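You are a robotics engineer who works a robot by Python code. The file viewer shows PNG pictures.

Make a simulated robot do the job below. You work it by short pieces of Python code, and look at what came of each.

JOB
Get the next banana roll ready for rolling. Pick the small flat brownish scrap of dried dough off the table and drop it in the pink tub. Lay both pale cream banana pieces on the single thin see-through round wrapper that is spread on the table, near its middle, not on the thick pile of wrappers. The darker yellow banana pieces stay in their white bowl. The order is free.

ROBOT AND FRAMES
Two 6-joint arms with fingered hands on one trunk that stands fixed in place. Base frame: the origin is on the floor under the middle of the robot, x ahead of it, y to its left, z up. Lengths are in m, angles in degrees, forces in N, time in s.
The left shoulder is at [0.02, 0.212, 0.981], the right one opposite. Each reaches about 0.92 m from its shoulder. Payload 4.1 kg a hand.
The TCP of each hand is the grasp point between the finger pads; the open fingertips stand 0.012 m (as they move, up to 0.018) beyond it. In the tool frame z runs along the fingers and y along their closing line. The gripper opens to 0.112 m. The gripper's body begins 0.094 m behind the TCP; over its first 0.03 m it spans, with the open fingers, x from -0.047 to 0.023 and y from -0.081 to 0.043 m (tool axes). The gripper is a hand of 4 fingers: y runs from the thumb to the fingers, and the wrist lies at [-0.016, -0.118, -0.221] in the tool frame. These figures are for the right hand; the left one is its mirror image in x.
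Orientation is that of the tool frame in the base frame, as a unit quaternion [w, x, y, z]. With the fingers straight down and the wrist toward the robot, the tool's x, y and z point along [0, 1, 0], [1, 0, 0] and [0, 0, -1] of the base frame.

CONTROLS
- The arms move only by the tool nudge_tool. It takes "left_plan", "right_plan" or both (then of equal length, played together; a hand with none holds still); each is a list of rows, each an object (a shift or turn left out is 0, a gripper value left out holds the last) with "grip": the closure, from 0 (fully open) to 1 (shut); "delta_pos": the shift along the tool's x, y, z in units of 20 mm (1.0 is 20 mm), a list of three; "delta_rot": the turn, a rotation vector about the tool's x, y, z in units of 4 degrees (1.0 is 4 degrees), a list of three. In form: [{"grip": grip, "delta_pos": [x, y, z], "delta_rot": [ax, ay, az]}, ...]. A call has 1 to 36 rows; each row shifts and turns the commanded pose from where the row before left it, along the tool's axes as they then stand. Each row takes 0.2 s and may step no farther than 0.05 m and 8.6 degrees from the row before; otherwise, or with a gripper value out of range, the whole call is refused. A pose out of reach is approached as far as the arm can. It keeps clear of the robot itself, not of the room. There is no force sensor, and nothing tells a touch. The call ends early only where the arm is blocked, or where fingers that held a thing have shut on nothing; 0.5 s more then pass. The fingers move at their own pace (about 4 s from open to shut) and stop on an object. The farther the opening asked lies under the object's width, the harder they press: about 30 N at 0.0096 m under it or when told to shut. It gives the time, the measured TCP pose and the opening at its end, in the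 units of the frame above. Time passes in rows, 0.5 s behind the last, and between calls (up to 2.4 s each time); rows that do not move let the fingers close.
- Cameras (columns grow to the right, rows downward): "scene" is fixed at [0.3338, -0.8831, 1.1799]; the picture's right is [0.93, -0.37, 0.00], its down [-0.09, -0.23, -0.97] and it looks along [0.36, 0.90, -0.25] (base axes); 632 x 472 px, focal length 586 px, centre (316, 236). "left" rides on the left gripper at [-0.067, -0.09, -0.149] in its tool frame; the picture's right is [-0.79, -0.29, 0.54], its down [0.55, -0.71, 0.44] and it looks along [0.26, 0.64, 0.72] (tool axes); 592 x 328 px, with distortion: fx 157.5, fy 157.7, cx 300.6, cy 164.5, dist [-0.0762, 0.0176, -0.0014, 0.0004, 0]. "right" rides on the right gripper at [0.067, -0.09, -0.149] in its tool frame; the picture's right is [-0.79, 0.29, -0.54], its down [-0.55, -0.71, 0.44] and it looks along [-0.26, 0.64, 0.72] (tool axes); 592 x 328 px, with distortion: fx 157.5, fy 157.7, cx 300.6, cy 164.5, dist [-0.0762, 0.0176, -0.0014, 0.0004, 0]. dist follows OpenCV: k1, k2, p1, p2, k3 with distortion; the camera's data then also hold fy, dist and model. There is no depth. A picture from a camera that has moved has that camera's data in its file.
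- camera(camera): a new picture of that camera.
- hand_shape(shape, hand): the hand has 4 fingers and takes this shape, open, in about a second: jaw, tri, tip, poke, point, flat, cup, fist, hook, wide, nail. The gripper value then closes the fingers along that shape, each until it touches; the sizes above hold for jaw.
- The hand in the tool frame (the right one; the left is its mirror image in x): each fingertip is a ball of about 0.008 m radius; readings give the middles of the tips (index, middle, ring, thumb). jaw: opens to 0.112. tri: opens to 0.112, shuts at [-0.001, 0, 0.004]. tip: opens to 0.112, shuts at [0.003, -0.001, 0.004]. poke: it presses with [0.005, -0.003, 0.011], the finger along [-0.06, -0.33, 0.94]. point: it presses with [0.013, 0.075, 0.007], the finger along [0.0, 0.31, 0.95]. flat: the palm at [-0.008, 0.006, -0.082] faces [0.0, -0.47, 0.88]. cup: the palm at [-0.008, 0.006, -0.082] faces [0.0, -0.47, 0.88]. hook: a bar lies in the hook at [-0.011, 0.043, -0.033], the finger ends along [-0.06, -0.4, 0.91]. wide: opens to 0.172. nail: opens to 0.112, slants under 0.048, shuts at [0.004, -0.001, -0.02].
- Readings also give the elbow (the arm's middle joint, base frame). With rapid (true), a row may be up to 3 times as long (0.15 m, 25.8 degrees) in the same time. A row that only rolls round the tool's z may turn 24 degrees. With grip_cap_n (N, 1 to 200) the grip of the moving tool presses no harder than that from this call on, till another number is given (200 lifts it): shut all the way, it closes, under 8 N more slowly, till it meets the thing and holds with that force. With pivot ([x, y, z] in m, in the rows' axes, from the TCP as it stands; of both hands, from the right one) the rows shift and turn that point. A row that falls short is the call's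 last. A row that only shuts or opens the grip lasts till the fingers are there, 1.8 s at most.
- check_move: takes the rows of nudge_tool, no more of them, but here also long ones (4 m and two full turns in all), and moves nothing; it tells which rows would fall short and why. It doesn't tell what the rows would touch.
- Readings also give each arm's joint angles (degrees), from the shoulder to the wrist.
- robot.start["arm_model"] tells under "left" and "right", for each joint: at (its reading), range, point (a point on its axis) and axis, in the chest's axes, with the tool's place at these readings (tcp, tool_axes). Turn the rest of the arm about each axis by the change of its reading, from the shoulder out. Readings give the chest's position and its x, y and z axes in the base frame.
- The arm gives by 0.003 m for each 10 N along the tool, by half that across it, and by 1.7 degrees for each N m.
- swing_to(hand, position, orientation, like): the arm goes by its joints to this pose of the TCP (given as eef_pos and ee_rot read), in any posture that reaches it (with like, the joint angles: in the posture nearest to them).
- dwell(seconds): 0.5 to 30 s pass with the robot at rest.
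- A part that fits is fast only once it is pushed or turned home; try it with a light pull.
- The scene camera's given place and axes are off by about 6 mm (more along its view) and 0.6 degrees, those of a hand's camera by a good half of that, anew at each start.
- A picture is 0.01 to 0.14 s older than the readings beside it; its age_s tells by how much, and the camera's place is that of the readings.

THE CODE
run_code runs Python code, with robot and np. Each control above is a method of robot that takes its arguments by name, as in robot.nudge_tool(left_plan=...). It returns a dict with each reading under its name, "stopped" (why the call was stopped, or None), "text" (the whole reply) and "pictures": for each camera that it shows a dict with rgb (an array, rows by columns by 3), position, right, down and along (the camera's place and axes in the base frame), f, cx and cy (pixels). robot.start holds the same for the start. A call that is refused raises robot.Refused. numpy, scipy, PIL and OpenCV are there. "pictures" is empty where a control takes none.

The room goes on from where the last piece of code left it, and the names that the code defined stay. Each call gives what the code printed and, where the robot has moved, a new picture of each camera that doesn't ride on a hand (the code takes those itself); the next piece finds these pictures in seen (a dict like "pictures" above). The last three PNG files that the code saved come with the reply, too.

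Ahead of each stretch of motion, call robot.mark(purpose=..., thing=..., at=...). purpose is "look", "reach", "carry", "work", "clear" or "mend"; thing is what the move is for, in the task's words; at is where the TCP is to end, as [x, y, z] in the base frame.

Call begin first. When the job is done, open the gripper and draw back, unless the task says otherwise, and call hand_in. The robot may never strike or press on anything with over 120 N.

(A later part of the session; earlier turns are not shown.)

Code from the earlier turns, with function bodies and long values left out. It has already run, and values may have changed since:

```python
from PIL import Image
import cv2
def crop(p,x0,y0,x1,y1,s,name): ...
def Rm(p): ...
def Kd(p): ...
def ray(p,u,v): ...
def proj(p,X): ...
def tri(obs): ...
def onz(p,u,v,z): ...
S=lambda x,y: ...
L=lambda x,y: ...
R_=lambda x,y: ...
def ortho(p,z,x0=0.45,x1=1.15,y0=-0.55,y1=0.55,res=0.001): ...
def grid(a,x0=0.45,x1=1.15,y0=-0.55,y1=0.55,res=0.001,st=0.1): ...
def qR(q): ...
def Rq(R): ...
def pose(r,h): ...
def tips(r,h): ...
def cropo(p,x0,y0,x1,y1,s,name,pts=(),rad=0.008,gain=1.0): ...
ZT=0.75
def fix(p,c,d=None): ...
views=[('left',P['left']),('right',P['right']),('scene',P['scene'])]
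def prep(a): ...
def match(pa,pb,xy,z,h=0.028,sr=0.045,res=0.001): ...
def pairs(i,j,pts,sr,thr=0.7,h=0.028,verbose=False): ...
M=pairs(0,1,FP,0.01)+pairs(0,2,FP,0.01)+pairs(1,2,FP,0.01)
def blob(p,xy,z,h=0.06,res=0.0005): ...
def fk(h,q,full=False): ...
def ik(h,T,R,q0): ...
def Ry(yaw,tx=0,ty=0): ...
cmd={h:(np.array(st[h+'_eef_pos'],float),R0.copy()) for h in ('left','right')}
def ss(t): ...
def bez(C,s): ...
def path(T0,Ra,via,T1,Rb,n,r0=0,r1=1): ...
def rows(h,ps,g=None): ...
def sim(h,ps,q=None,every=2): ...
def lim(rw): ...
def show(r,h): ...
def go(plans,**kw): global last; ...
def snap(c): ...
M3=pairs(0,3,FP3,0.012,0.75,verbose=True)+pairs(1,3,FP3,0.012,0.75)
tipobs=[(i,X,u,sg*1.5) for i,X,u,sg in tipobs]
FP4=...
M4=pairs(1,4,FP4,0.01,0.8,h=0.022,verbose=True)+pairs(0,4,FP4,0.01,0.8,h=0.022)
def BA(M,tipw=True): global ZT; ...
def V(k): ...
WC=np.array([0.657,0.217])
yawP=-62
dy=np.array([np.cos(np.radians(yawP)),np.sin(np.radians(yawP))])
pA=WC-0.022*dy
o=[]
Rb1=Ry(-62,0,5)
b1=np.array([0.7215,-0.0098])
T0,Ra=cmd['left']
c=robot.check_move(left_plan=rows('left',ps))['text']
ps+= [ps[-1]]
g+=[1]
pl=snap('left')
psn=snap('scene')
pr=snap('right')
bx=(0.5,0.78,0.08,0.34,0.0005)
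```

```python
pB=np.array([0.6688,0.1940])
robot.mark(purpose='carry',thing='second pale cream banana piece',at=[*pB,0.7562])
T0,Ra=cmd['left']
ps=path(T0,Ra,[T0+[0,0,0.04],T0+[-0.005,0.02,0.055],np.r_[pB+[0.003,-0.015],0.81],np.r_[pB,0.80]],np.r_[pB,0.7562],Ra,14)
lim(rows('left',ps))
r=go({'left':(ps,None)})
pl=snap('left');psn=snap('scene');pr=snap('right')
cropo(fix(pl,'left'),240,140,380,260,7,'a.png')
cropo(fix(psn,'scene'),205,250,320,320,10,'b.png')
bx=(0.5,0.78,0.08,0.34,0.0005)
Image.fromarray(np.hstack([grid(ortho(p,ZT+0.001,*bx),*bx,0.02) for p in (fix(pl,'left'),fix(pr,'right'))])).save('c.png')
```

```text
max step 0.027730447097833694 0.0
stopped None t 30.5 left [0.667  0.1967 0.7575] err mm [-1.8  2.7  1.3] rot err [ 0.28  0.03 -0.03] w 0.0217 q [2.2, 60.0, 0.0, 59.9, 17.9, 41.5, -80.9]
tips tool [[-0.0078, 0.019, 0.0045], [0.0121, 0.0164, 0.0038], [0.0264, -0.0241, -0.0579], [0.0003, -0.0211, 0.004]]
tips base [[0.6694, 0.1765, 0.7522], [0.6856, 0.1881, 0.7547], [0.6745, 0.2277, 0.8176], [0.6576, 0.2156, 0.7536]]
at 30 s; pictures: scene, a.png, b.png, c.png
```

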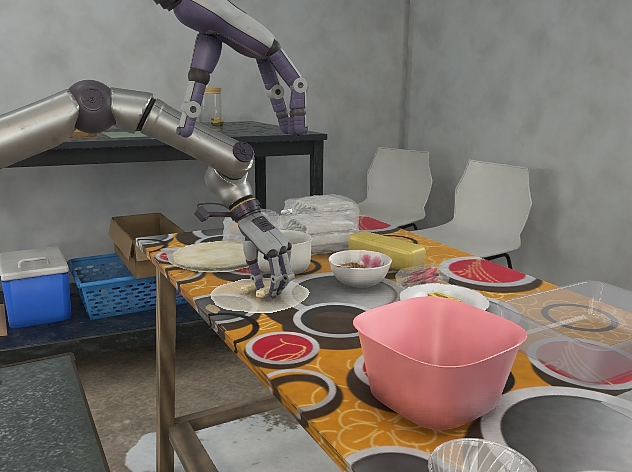

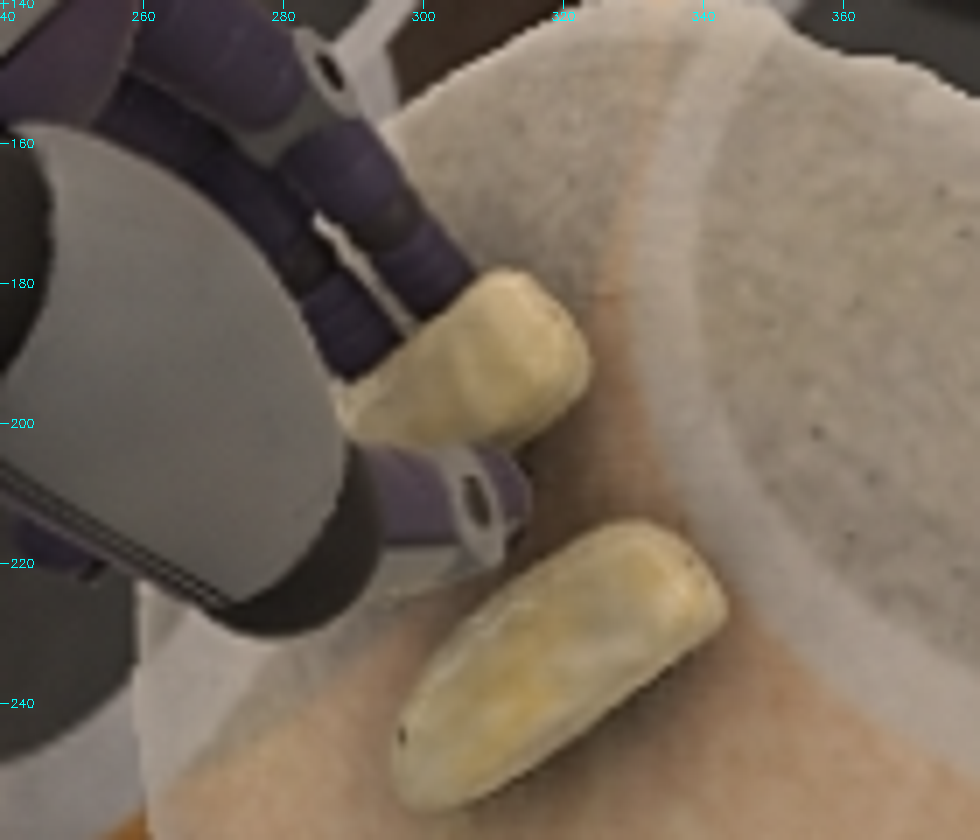

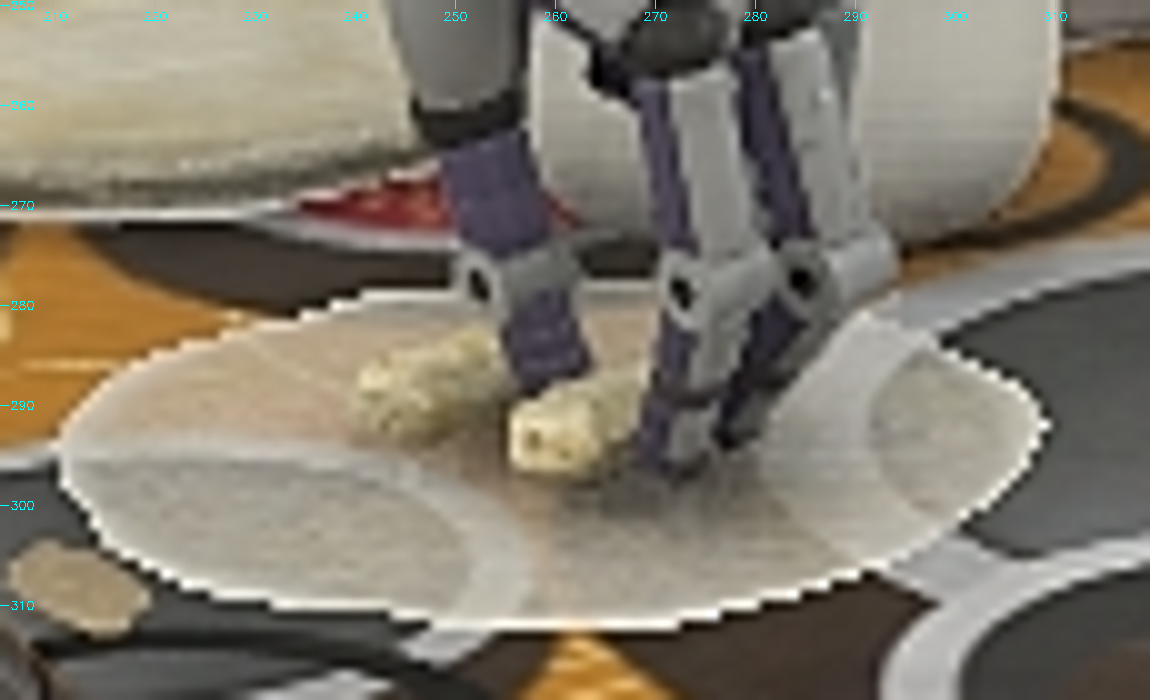

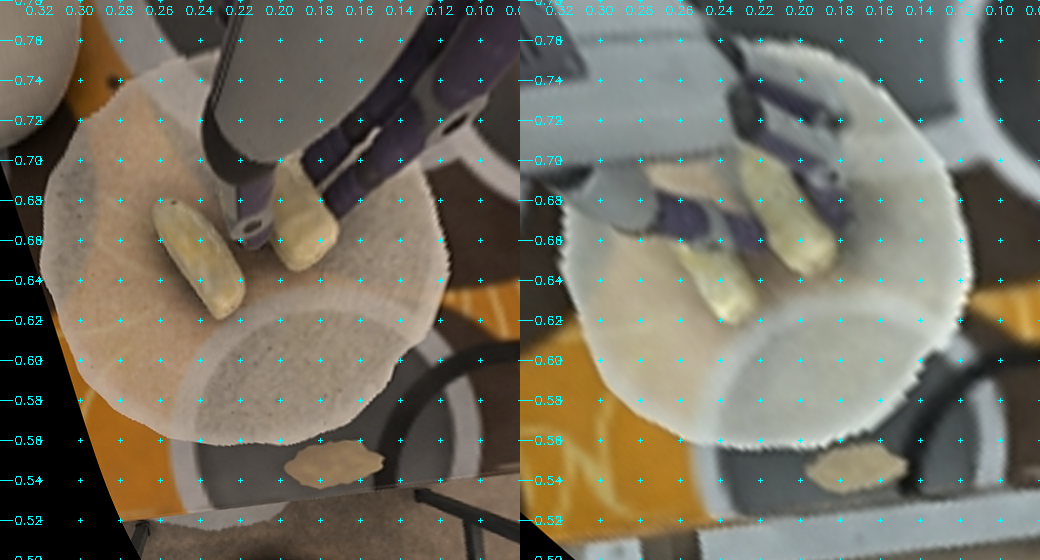

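```python
views.append(('left',pl))
robot.mark(purpose='clear',thing='second pale cream banana piece',at=[0.50,0.42,0.95])
T0,Ra=cmd['left'];T0=T0+[0,0,-0.001]
ps=[(T0,Ra),(T0,Ra)]+path(T0,Ra,[T0+[0,0,0.07],T0+[0,0,0.13],(0.60,0.28,0.94)],np.array([0.50,0.42,0.95]),Ry(-55),16,0.25,1)
g=[1,0.70]+[0.70]*3+list(np.maximum(0.70-0.055*np.arange(1,14),0))
lim(rows('left',ps));sim('left',ps,every=4)
r=go({'left':(ps,g)})
pl=snap('left');psn=snap('scene');pr=snap('right')
bx=(0.5,0.78,0.08,0.34,0.0005)
Image.fromarray(np.hstack([grid(ortho(p,ZT+0.005,*bx),*bx,0.02) for p in (fix(pl,'left'),fix(pr,'right'))])).save('a.png')
bx=(0.51,0.59,0.125,0.225,0.0002)
Image.fromarray(np.vstack([np.hstack([grid(ortho(p,ZT+0.001,*bx),*bx,0.01) for p in pp]) for pp in ((V(4),V(7)),(fix(psn,'scene'),fix(pr,'right')))])).save('b.png')
```

```text
max step 0.03625023930354746 1.0651103177883803
0 [0.669 0.194 0.755] [  2.  60.   0.  60.  18.  41. -81.] 0.0 elbow [0.36 0.28 1.12]
4 [0.668 0.195 0.791] [  1.  57.   0.  60.  17.  44. -79.] 0.0 elbow [0.35 0.28 1.14]
8 [0.631 0.242 0.892] [  2.  44.   0.  65.  15.  52. -76.] 0.0 elbow [0.3  0.3  1.21]
12 [0.553 0.348 0.939] [ 12.  31.   0.  72.  18.  60. -81.] 0.0 elbow [0.24 0.36 1.25]
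16 [0.503 0.416 0.95 ] [ 21.  27.   0.  72.  19.  66. -85.] 0.0 elbow [0.21 0.39 1.25]
17 [0.5  0.42 0.95] [ 21.  27.   0.  72.  19.  67. -86.] 0.0 elbow [0.21 0.39 1.25]
stopped None t 35.3 left [0.4991 0.4217 0.953 ] err mm [-0.9  1.7  3. ] rot err [ 0.33  0.1  -0.02] w 0.1071 q [21.2, 26.5, 0.0, 72.4, 18.7, 66.7, -85.2]
tips tool [[-0.0119, 0.0629, 0.0046], [0.0106, 0.0631, 0.0035], [0.0269, -0.0211, -0.0448], [-0.0002, -0.0635, 0.0019]]
tips base [[0.5254, 0.3634, 0.948], [0.544, 0.3761, 0.9492], [0.5091, 0.4542, 0.998], [0.4625, 0.4736, 0.9515]]
at 35 s; pictures: scene, a.png, b.png
```

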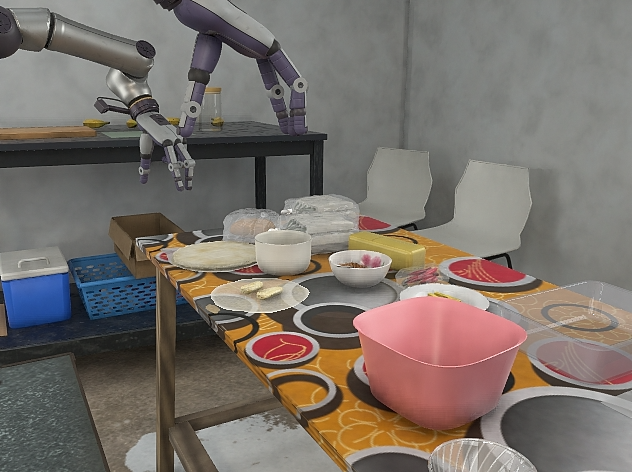

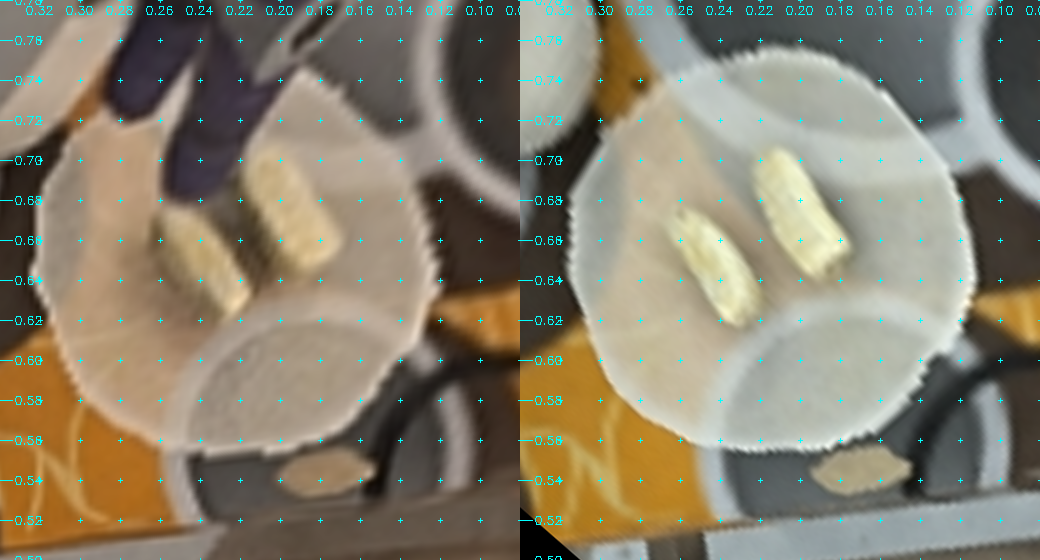

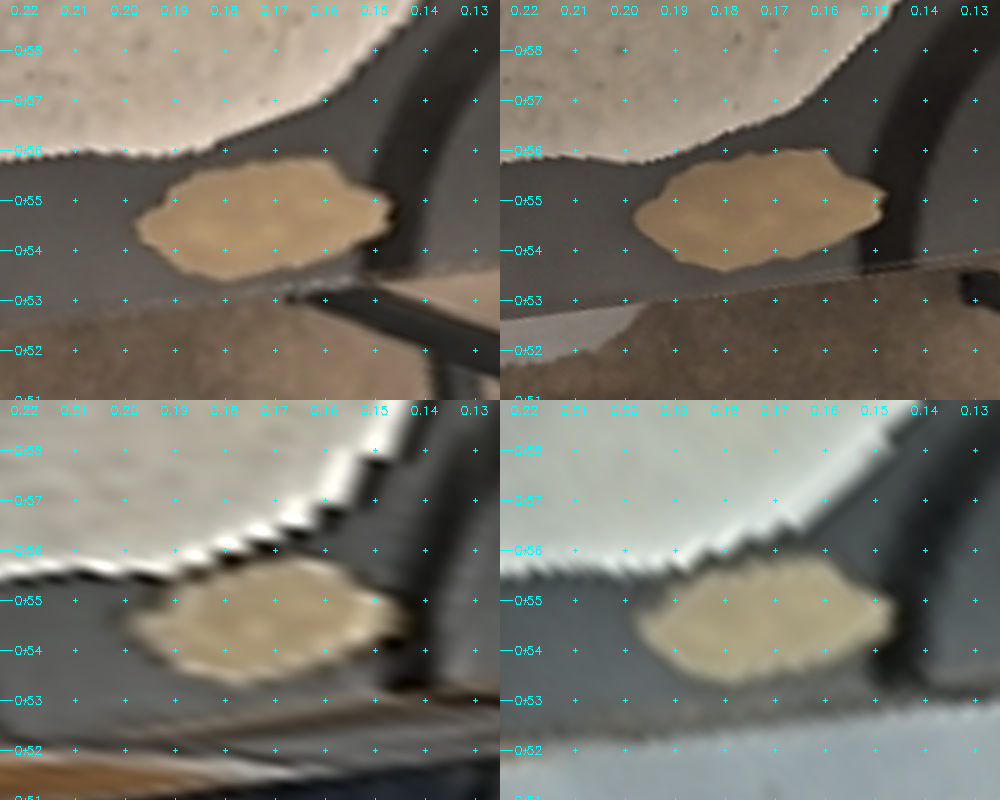

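```python
views.append(('left',pl));views.append(('right',pr))
SC=np.array([0.5463,0.1725]);Rs=Ry(9)
Th=np.r_[SC,0.758]-Rs@np.array([0.004,-0.001,0])
ps=path(*cmd['right'],[(0.53,-0.03,1.0),Th+[0,-0.01,0.12]],Th,Rs,22,0,0.8)
lim(rows('right',ps));sim('right',ps,every=4)
c=robot.check_move(right_plan=rows('right',ps))['text'];print(c)
if c.startswith('every row'):
    robot.mark(purpose='reach',thing='scrap of dried dough',at=[Th[0],Th[1],0.73])
    last=robot.hand_shape(shape='nail',hand='right');show(last,'right')
    r=go({'right':(ps,np.minimum(np.arange(1,23)*0.045,0.705))},grip_cap_n=5)
    pl=snap('left');psn=snap('scene');pr=snap('right')
    cropo(fix(pr,'right'),220,150,360,270,8,'a.png',tips(r,'right')[[0,3]])
    cropo(fix(psn,'scene'),170,240,270,330,10,'b.png',tips(r,'right')[[0,3]])
    Image.fromarray(pl['rgb']).resize((1184,656),Image.LANCZOS).save('c.png')
```

```text
max step 0.03628787265201184 0.7653285828324426
0 [ 0.511 -0.201  1.119] [-24.  10.   0. 100. -42.  49.  40.] 0.0 elbow [ 0.11 -0.3   1.33]
4 [ 0.517 -0.146  1.081] [-28.  13.   0. 106. -48.  43.  51.] 0.0 elbow [ 0.13 -0.28  1.33]
8 [ 0.528 -0.045  1.009] [-33.  24.   0. 112. -64.  35.  73.] 0.0 elbow [ 0.18 -0.23  1.32]
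12 [0.539 0.067 0.919] [-37.  41.   0. 109. -82.  31.  96.] 0.0 elbow [ 0.24 -0.15  1.28]
16 [0.546 0.147 0.824] [-38.  57.   0. 102. -95.  31. 111.] 0.0 elbow [ 0.28 -0.08  1.21]
20 [0.548 0.168 0.761] [ -37.   65.    0.   98. -104.   31.  121.] 0.0 elbow [ 0.3  -0.06  1.17]
21 [0.548 0.169 0.758] [ -36.   65.    0.   98. -105.   31.  121.] 0.0 elbow [ 0.3  -0.06  1.17]
every row is in reach
right fingertips at the last pose, as now bent (base frame): [[0.608, 0.19, 0.754], [0.613, 0.168, 0.754], [0.617, 0.145, 0.758], [0.485, 0.158, 0.756]]
stopped None t 36.2 right [ 0.5112 -0.2039  1.1206] err mm [0.  0.  0.1] rot err [0. 0. 0.] w 0.1122 q [-24.1, 9.5, 0.0, 99.7, -41.3, 48.7, 39.2]
tips tool [[0.0125, 0.0627, 0.0038], [-0.0116, -0.0149, -0.033], [-0.0269, -0.0191, -0.0398], [-0.0008, -0.0646, 0.0025]]
tips base [[0.5739, -0.1914, 1.1168], [0.4963, -0.2155, 1.1536], [0.4921, -0.2308, 1.1604], [0.4466, -0.2047, 1.1181]]
stopped None t 40.9 right [0.5497 0.1686 0.7572] err mm [ 1.8 -0.1 -0.8] rot err [0.31 0.19 0.24] w 0.0324 q [-36.2, 65.4, 0.0, 98.1, -104.6, 31.1, 120.9]
tips tool [[0.0084, 0.0223, -0.0184], [-0.0115, -0.0159, -0.0347], [-0.0268, -0.0213, -0.0462], [0.0018, -0.0243, -0.0199]]
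tips base [[0.5706, 0.1803, 0.7755], [0.5359, 0.1547, 0.7919], [0.533, 0.1388, 0.8034], [0.5255, 0.1666, 0.7772]]
at 41 s; pictures: scene, a.png, b.png, c.png
```

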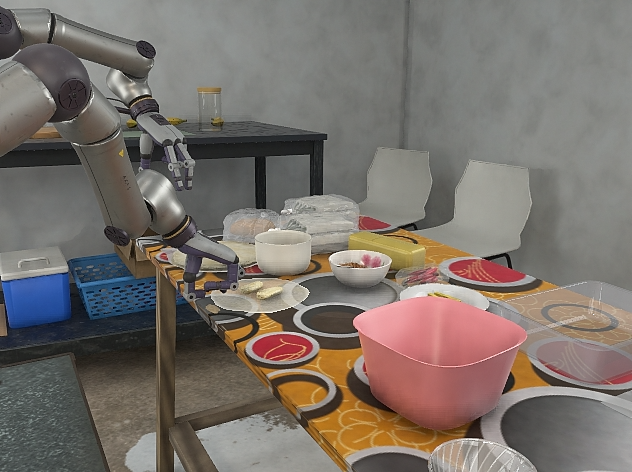

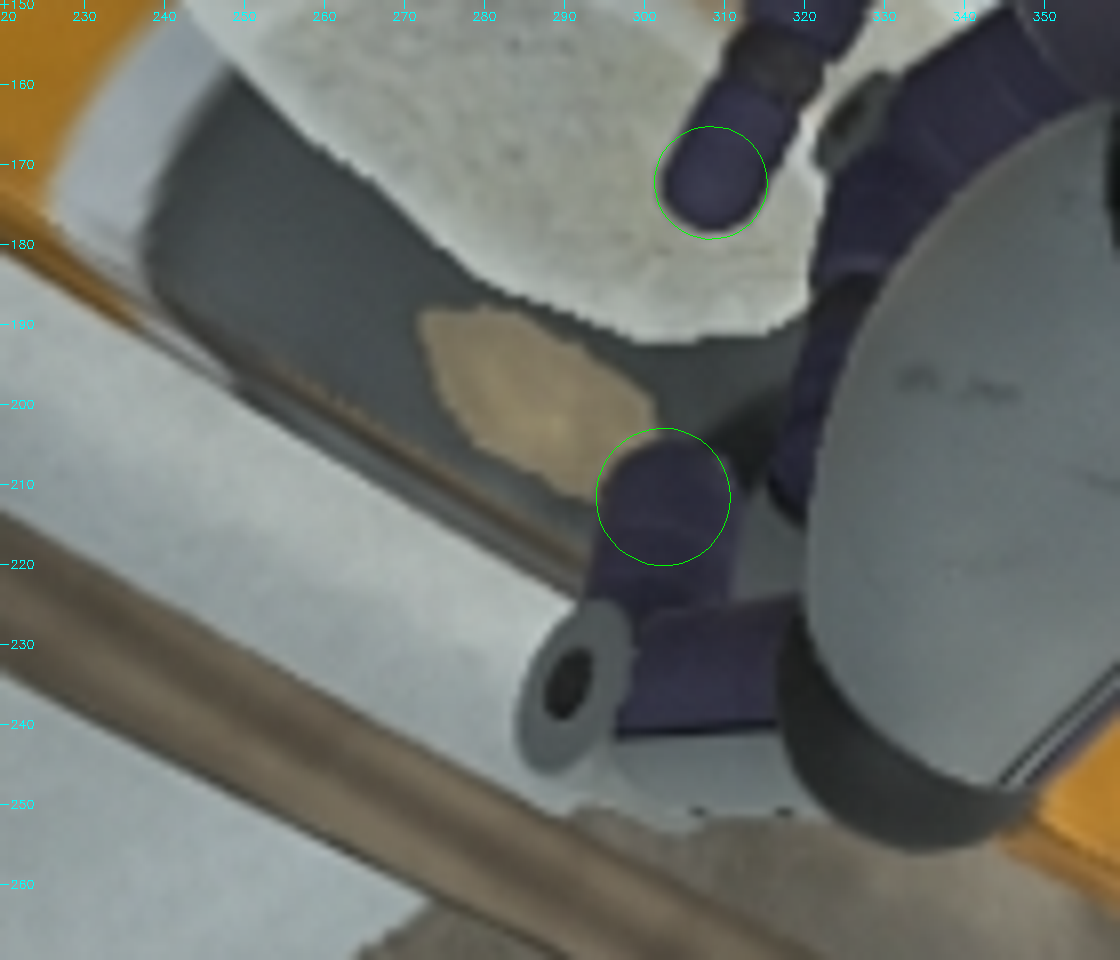

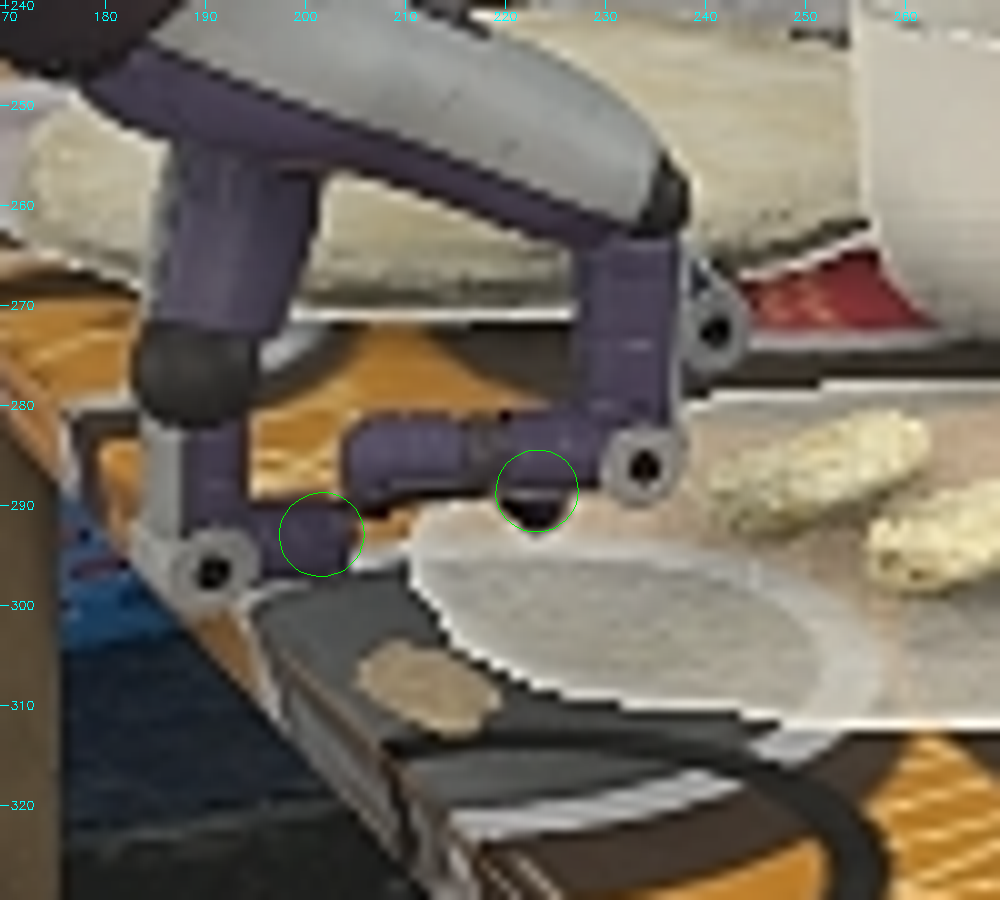

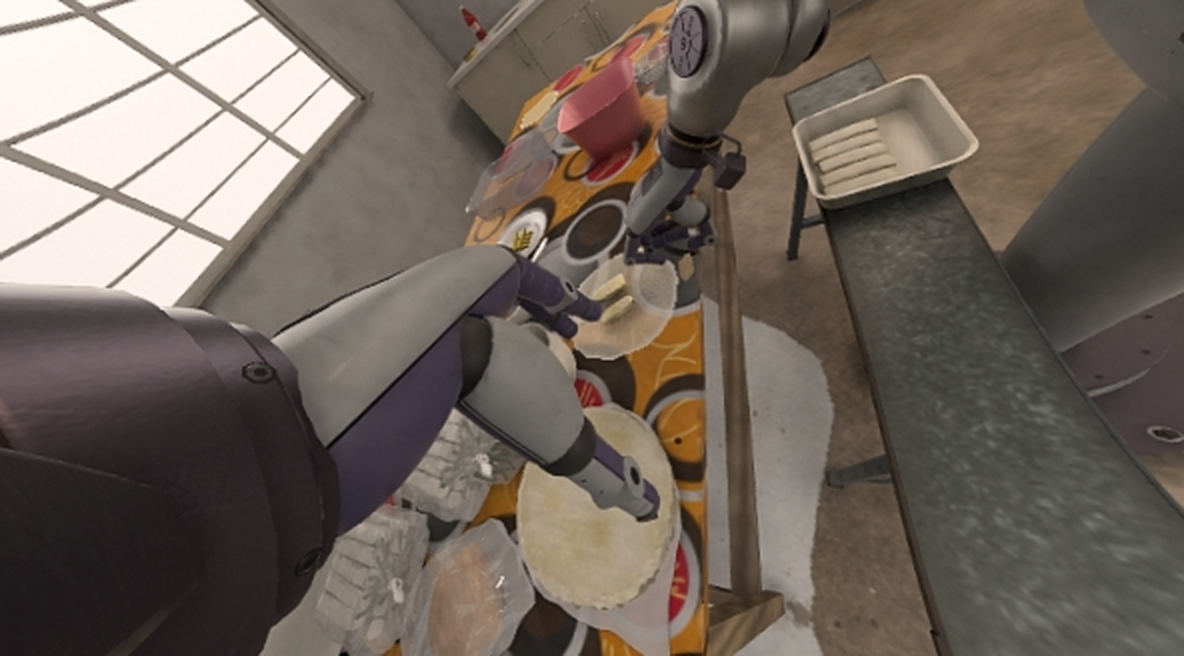

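```python
views.append(('right',pr));kR=len(views)-1
views.append(('scene',psn));kS=len(views)-1
tp=tips(last,'right')
tipobs+= [(kR,tp[0],np.array([220+714/8-.5,150+180/8-.5]),0.8),(kR,tp[3],np.array([220+668/8-.5,150+500/8-.5]),0.8),(kS,tp[3],np.array([170+318/10-.5,240+534/10-.5]),0.7),(kS,tp[0],np.array([170+534/10-.5,240+494/10-.5]),0.7)]
Image.fromarray(pr['rgb']).resize((1184,656),Image.LANCZOS).save('c.png')
FP5=[(0.575,0.25),(0.56,0.315),(0.555,0.21),(0.60,0.24),(0.62,0.19),(0.62,0.30),(0.66,0.31),(0.58,0.29),(0.54,0.35),(0.56,0.40)]
M5=pairs(9,kR,FP5,0.01,0.85,h=0.02,verbose=True)+pairs(7,kR,FP5[:8],0.01,0.85,h=0.02,verbose=True)
M7=pairs(9,7,FP4,0.01,0.85,h=0.022)
s=BA(M+M3+M4+M5+M7)
bx=(0.51,0.59,0.125,0.225,0.0002)
def ov(p,z,tp):
    a=grid(ortho(p,z,*bx),*bx,0.01)
    for t in tp: cv2.circle(a,(int((bx[3]-t[1])/bx[4]),int((bx[1]-t[0])/bx[4])),int(0.008/bx[4]),(0,255,0),1)
    return a
Image.fromarray(np.vstack([np.hstack([ov(p,ZT+0.001,tp[[0,3]]) for p in pp]) for pp in ((V(kR),V(7)),(V(kS),V(9)))])).save('b.png')
```

```text
9 10 (0.575, 0.25) [ 0.2 -0.7] 0.98
9 10 (0.56, 0.315) [ 0.3 -0. ] 0.95
9 10 (0.555, 0.21) [0.5 0.2] 0.98
9 10 (0.6, 0.24) [ 0.9 -1. ] 0.93
9 10 (0.62, 0.19) [-1.3  7.9] 0.35
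9 10 (0.62, 0.3) [ 0.2 -0.3] 0.98
9 10 (0.66, 0.31) [-1.5 -0.3] 0.99
9 10 (0.58, 0.29) [0.6 0.2] 0.99
7 10 (0.575, 0.25) [-1.3 -0.2] 0.98
7 10 (0.555, 0.21) [-1.4 -0.4] 0.98
7 10 (0.6, 0.24) [-2.  -0.1] 0.97
7 10 (0.62, 0.19) [-3.7  9. ] 0.51
7 10 (0.62, 0.3) [-1.2 -0.8] 0.76
7 10 (0.66, 0.31) [-1.5 -0.2] 0.96
7 10 (0.58, 0.29) [-0.8 -0.3] 0.61
scene [-0.7   0.41 -0.49] [-1.7  3.4 -9. ]
left [-0.03  0.55  0.24] [ 0.7  2.  -6.2]
right [0.05 0.14 0.18] [-1.4  1.1  1.3]
 view 0 [-0.01  0.01  0.02] [-0.2 -0.2  0.5]
 view 1 [-0.02 -0.01 -0.01] [ 0.   0.3 -0.2]
 view 3 [-0.03  0.01  0.02] [-0.3  0.8  0.5]
 view 4 [ 0. -0. -0.] [ 0.3 -0.1 -0.4]
 view 5 [-0. -0.  0.] [ 0. -0. -0.]
 view 6 [-0. -0. -0.] [-0. -0.  0.]
 view 7 [ 0.04  0.01 -0.02] [ 0.2 -0.3 -0.7]
 view 8 [-0. -0. -0.] [ 0.  0. -0.]
 view 9 [-0.    0.01 -0.01] [-0.  -0.1  0.2]
 view 10 [0.02 0.01 0.03] [-0.1 -0.1  0. ]
ZT 0.7392727785069583 0.0008892921464002973 n 141 rms 0.5974108433086825 max 3.128179772188405
at 41 s; pictures: c.png, b.png
```

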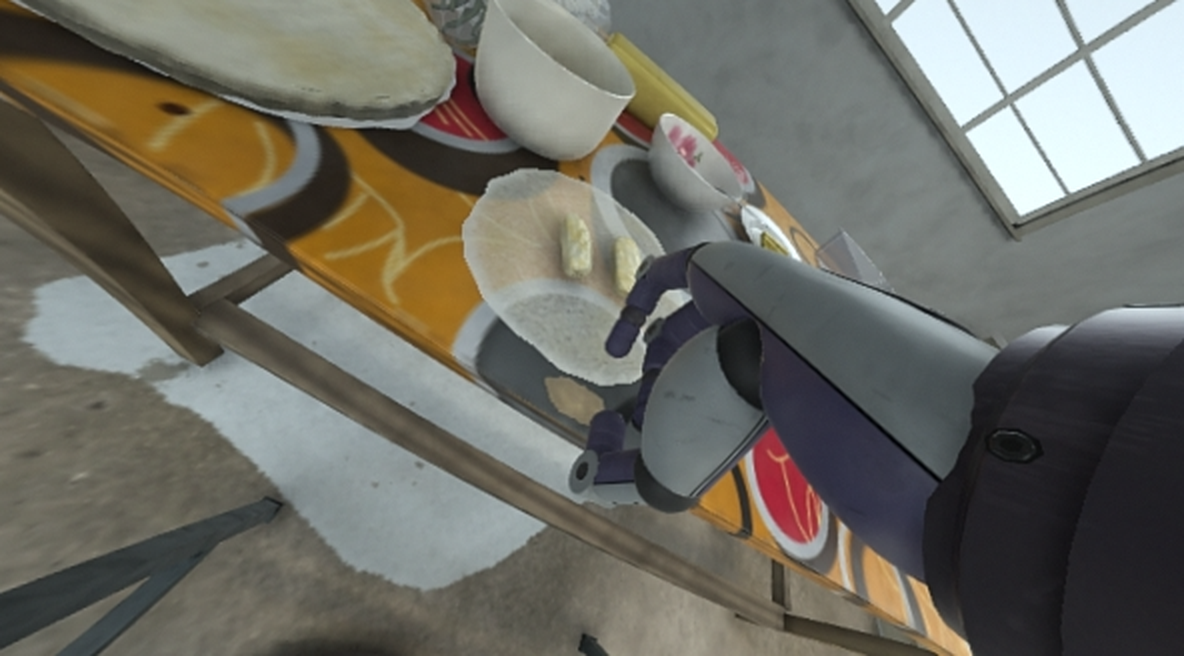

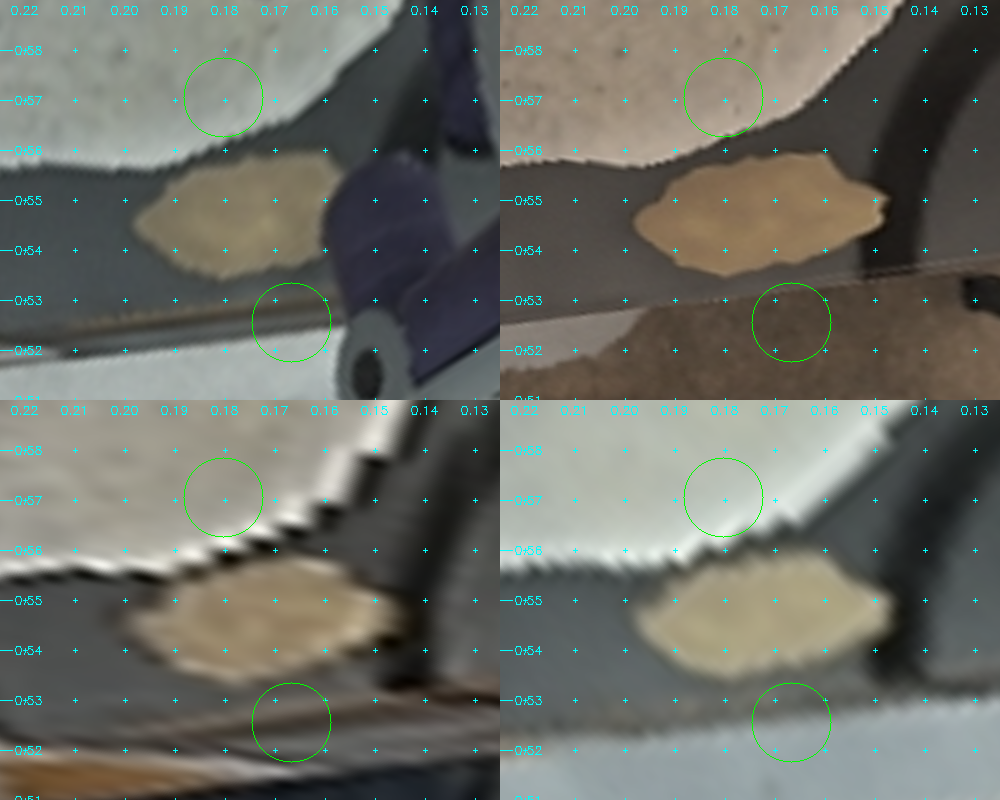

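```python
mid=np.array([0.005,-0.001,-0.0192])
off=pose(last,'right')[0]-cmd['right'][0]
Rs=Ry(2)
Tg=np.array([0.5475,0.1700,0.7525])-Rs@mid-off
ps=path(*cmd['right'],[],Tg,Rs,6,0,0.8)
r=go({'right':(ps,0.735)})
psn=snap('scene');pr=snap('right');tp=tips(r,'right')
cropo(fix(pr,'right'),250,145,350,245,10,'a.png',gain=1.4)
cropo(fix(psn,'scene'),175,265,255,335,12,'b.png',gain=1.3)
Image.fromarray(np.hstack([ov(p,ZT+0.001,tp[[0,3]]) for p in (fix(pr,'right'),V(7))])).save('c.png')
```

```text
stopped None t 42.4 right [0.5478 0.1641 0.7337] err mm [ 0.9 -1.  -0.4] rot err [-0.08  0.08 -0.27] w 0.0306 q [-36.8, 68.4, 0.0, 97.5, -103.9, 35.3, 127.3]
tips tool [[0.0085, 0.0215, -0.019], [-0.0115, -0.0159, -0.0347], [-0.0272, -0.0214, -0.0451], [0.0011, -0.0241, -0.021]]
tips base [[0.5689, 0.1734, 0.7527], [0.5323, 0.1519, 0.7684], [0.5274, 0.136, 0.7787], [0.5236, 0.1642, 0.7547]]
at 42 s; pictures: scene, a.png, b.png, c.png
```

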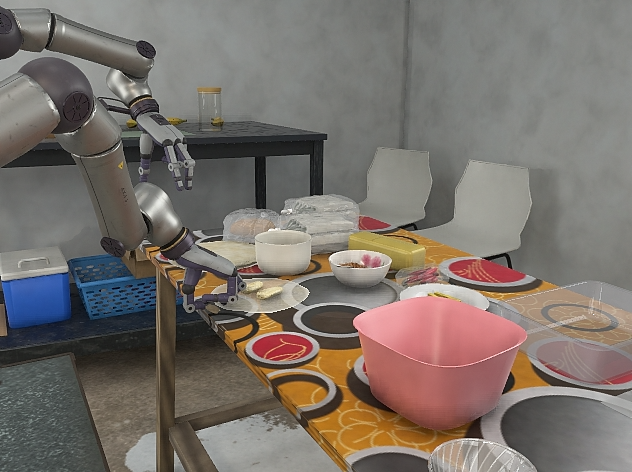

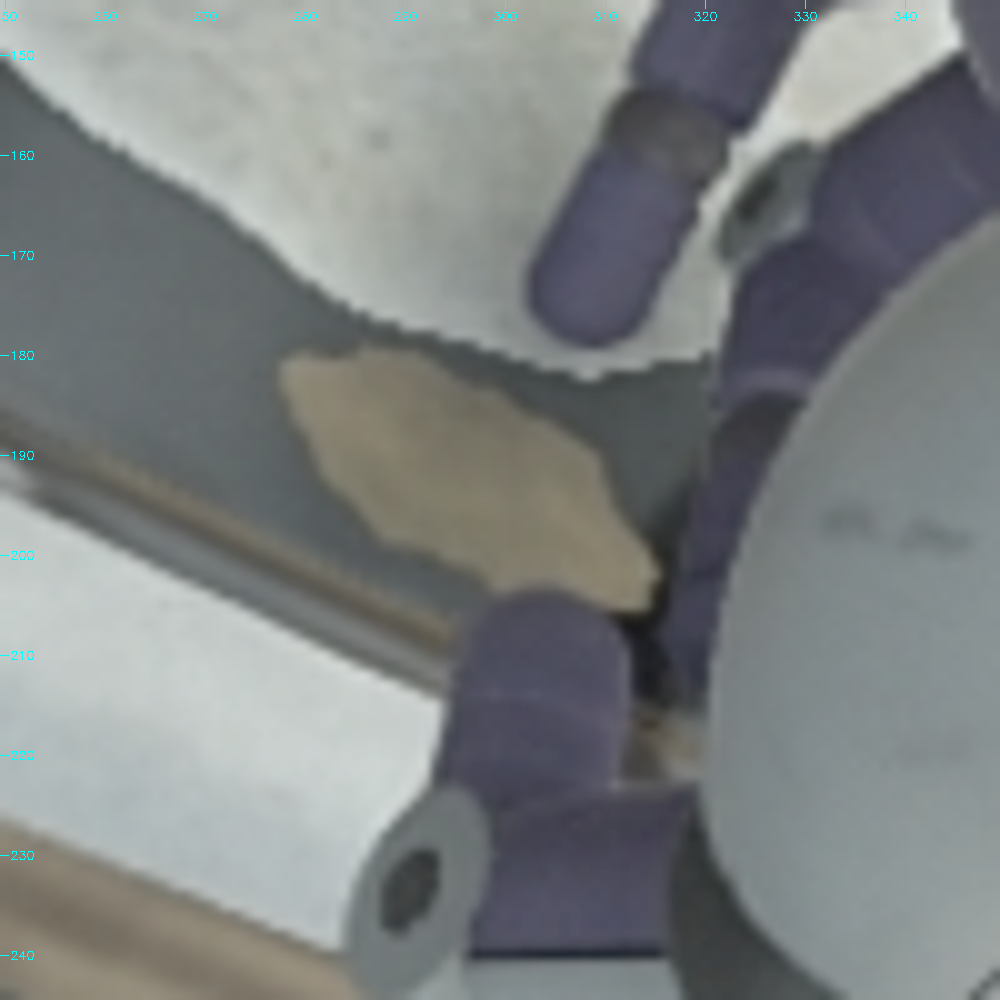

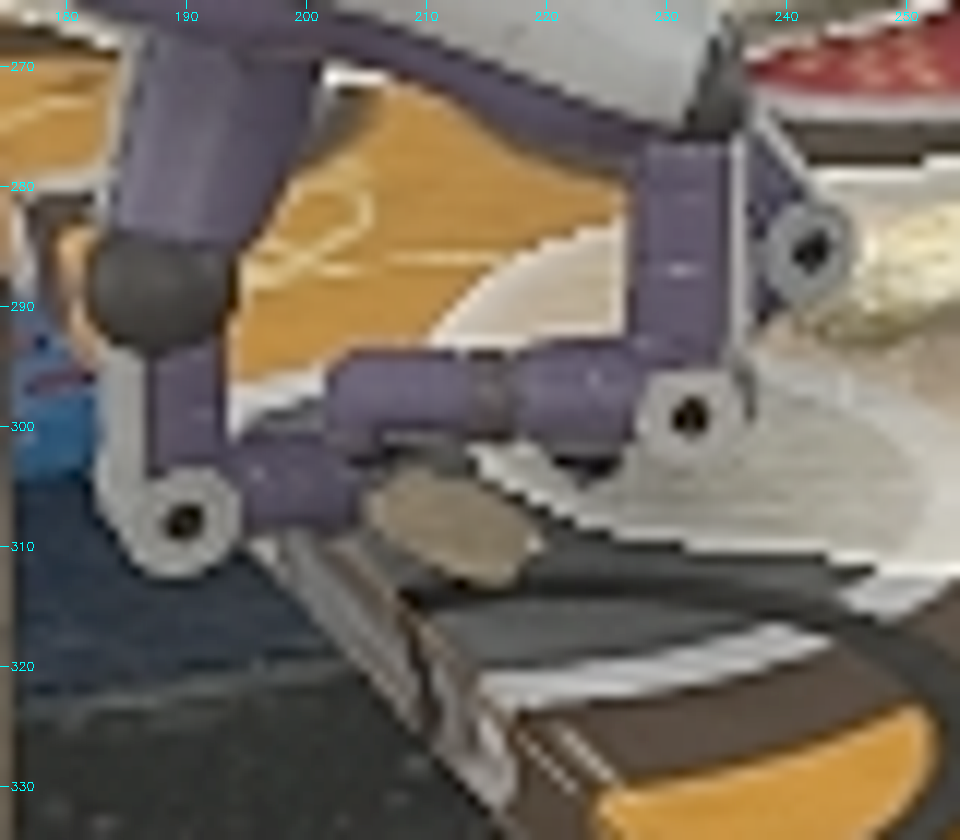

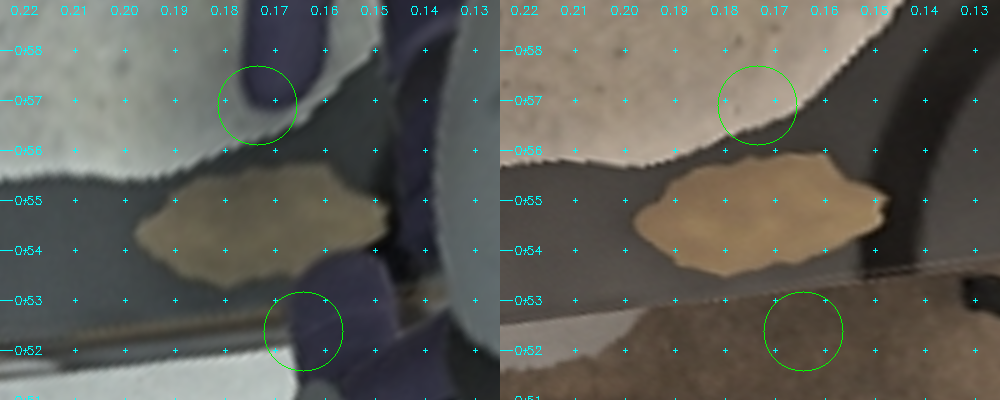

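```python
T,R=pose(last,'right');print('cam in tool',R.T@(pr['position']-T))
T0,Ra=cmd['right']
ps=path(T0,Ra,[],T0+[0.0003,0.0005,-0.008],Ra,3)
r=go({'right':(ps,None)})
psn=snap('scene');pr=snap('right');tp=tips(r,'right')
T,R=pose(last,'right');print('cam in tool',R.T@(pr['position']-T))
cropo(fix(pr,'right'),250,145,350,245,10,'a.png',gain=1.4)
cropo(fix(psn,'scene'),175,265,255,335,12,'b.png',gain=1.3)
Image.fromarray(np.hstack([ov(p,ZT+0.001,tp[[0,3]]) for p in (fix(pr,'right'),V(7))])).save('c.png')
```

```text
cam in tool [ 0.0671296  -0.09000759 -0.14823704]
stopped None t 43.5 right [0.5472 0.1641 0.7278] err mm [ 0.  -1.5  1.7] rot err [-0.33  0.32 -0.11] w 0.0314 q [-36.5, 69.2, 0.0, 97.3, -105.3, 35.4, 128.7]
tips tool [[0.0096, 0.022, -0.0195], [-0.0115, -0.0159, -0.0347], [-0.0272, -0.0214, -0.0451], [0.0011, -0.0241, -0.021]]
tips base [[0.5687, 0.1744, 0.7475], [0.5315, 0.1518, 0.7623], [0.5266, 0.1359, 0.7726], [0.523, 0.1642, 0.7487]]
cam in tool [ 0.06821876 -0.09002089 -0.14994456]
at 43 s; pictures: scene, a.png, b.png, c.png
```

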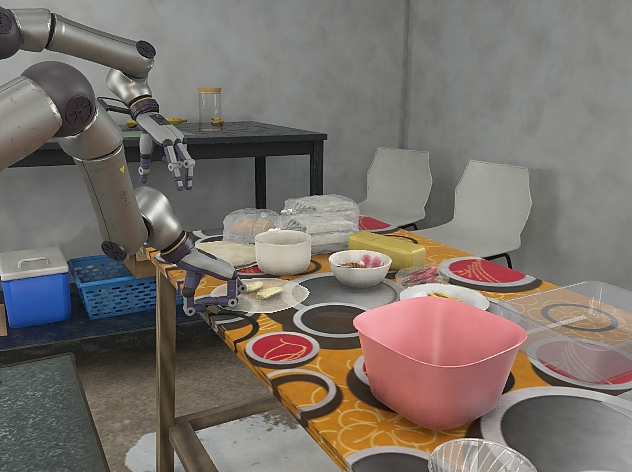

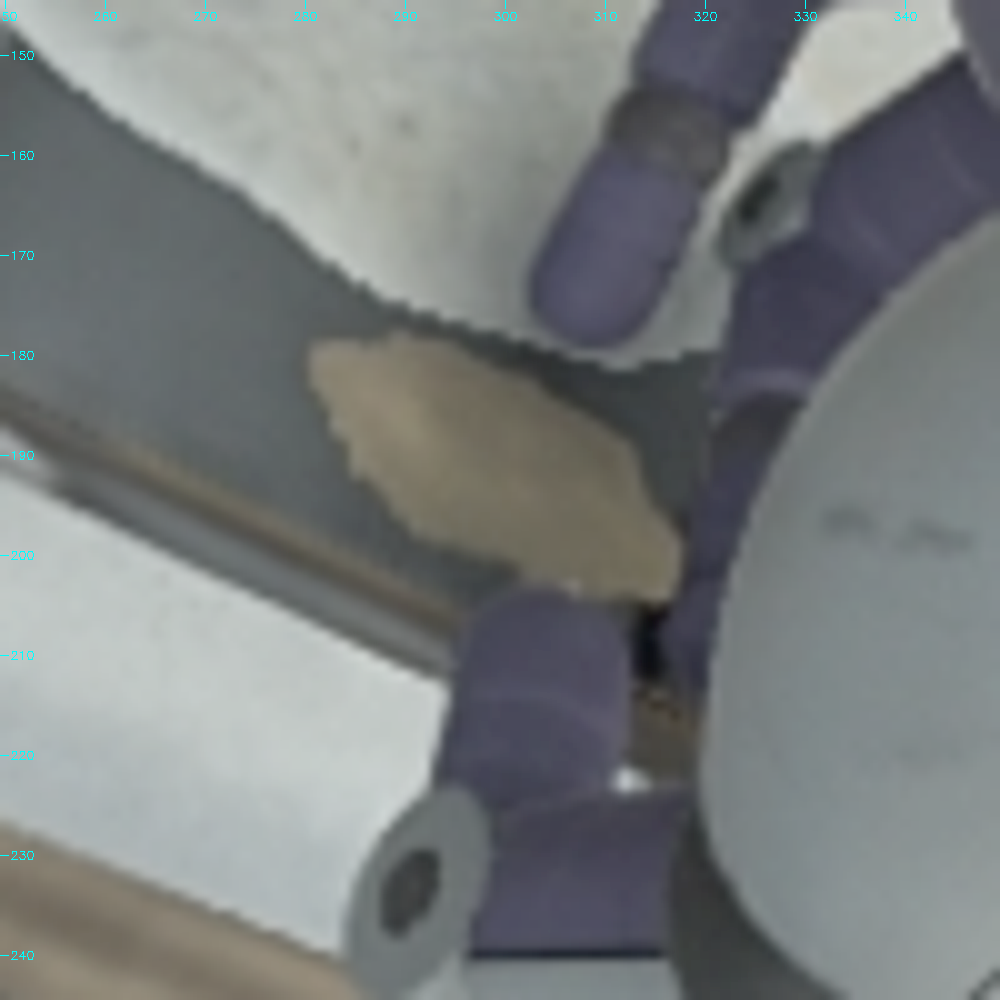

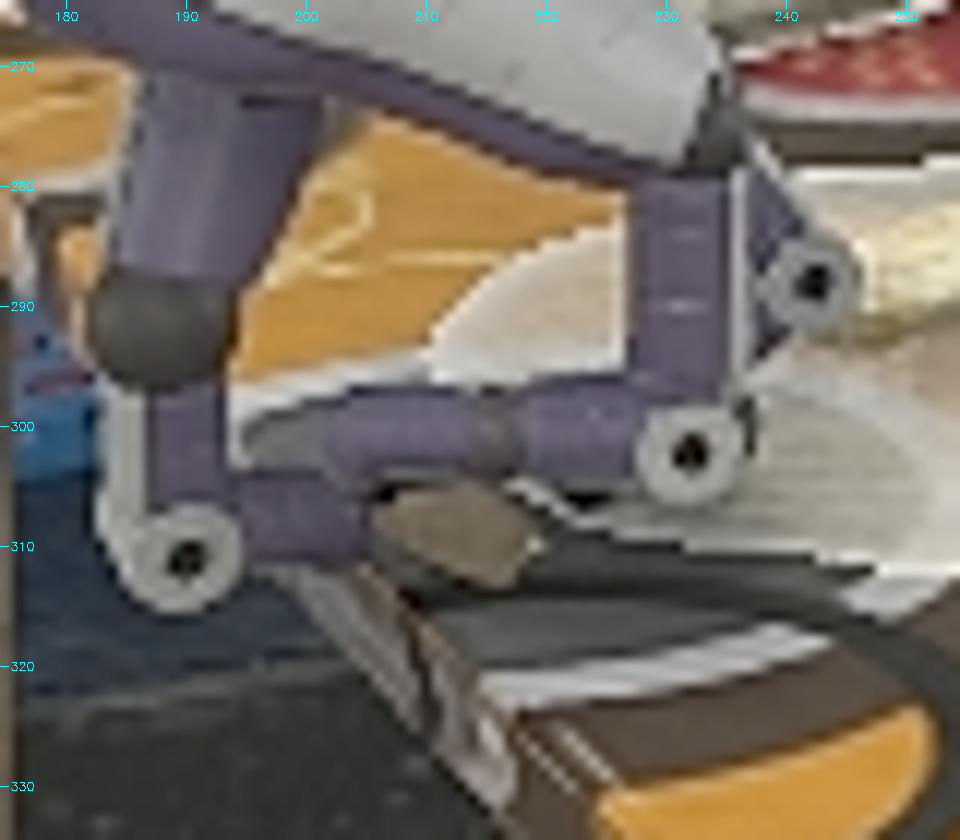

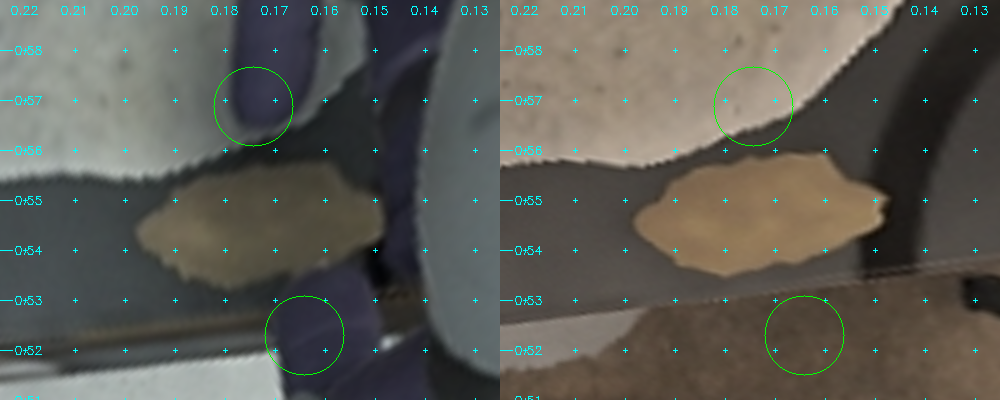

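```python
T0,Ra=cmd['right'];T1=T0+[0,0,-0.001]
r=go({'right':([(T1,Ra),(T1,Ra)],[0.77,1])},grip_cap_n=5)
psn=snap('scene');pr=snap('right');tp=tips(r,'right')
cropo(fix(pr,'right'),250,145,350,245,10,'a.png',gain=1.4)
cropo(fix(psn,'scene'),175,265,255,335,12,'b.png',gain=1.3)
```

```text
stopped None t 46.6 right [0.5493 0.1651 0.7271] err mm [ 2.1 -0.5  2. ] rot err [-0.33  0.32 -0.11] w 0.0105 q [-36.3, 69.2, 0.0, 97.1, -105.1, 35.3, 128.3]
tips tool [[0.0085, 0.0115, -0.0208], [-0.0108, -0.0185, -0.0421], [-0.0269, -0.0231, -0.0519], [0.0008, -0.0109, -0.0221]]
tips base [[0.5604, 0.1739, 0.748], [0.531, 0.1534, 0.769], [0.5269, 0.1371, 0.7787], [0.5383, 0.1654, 0.7491]]
at 47 s; pictures: scene, a.png, b.png
```

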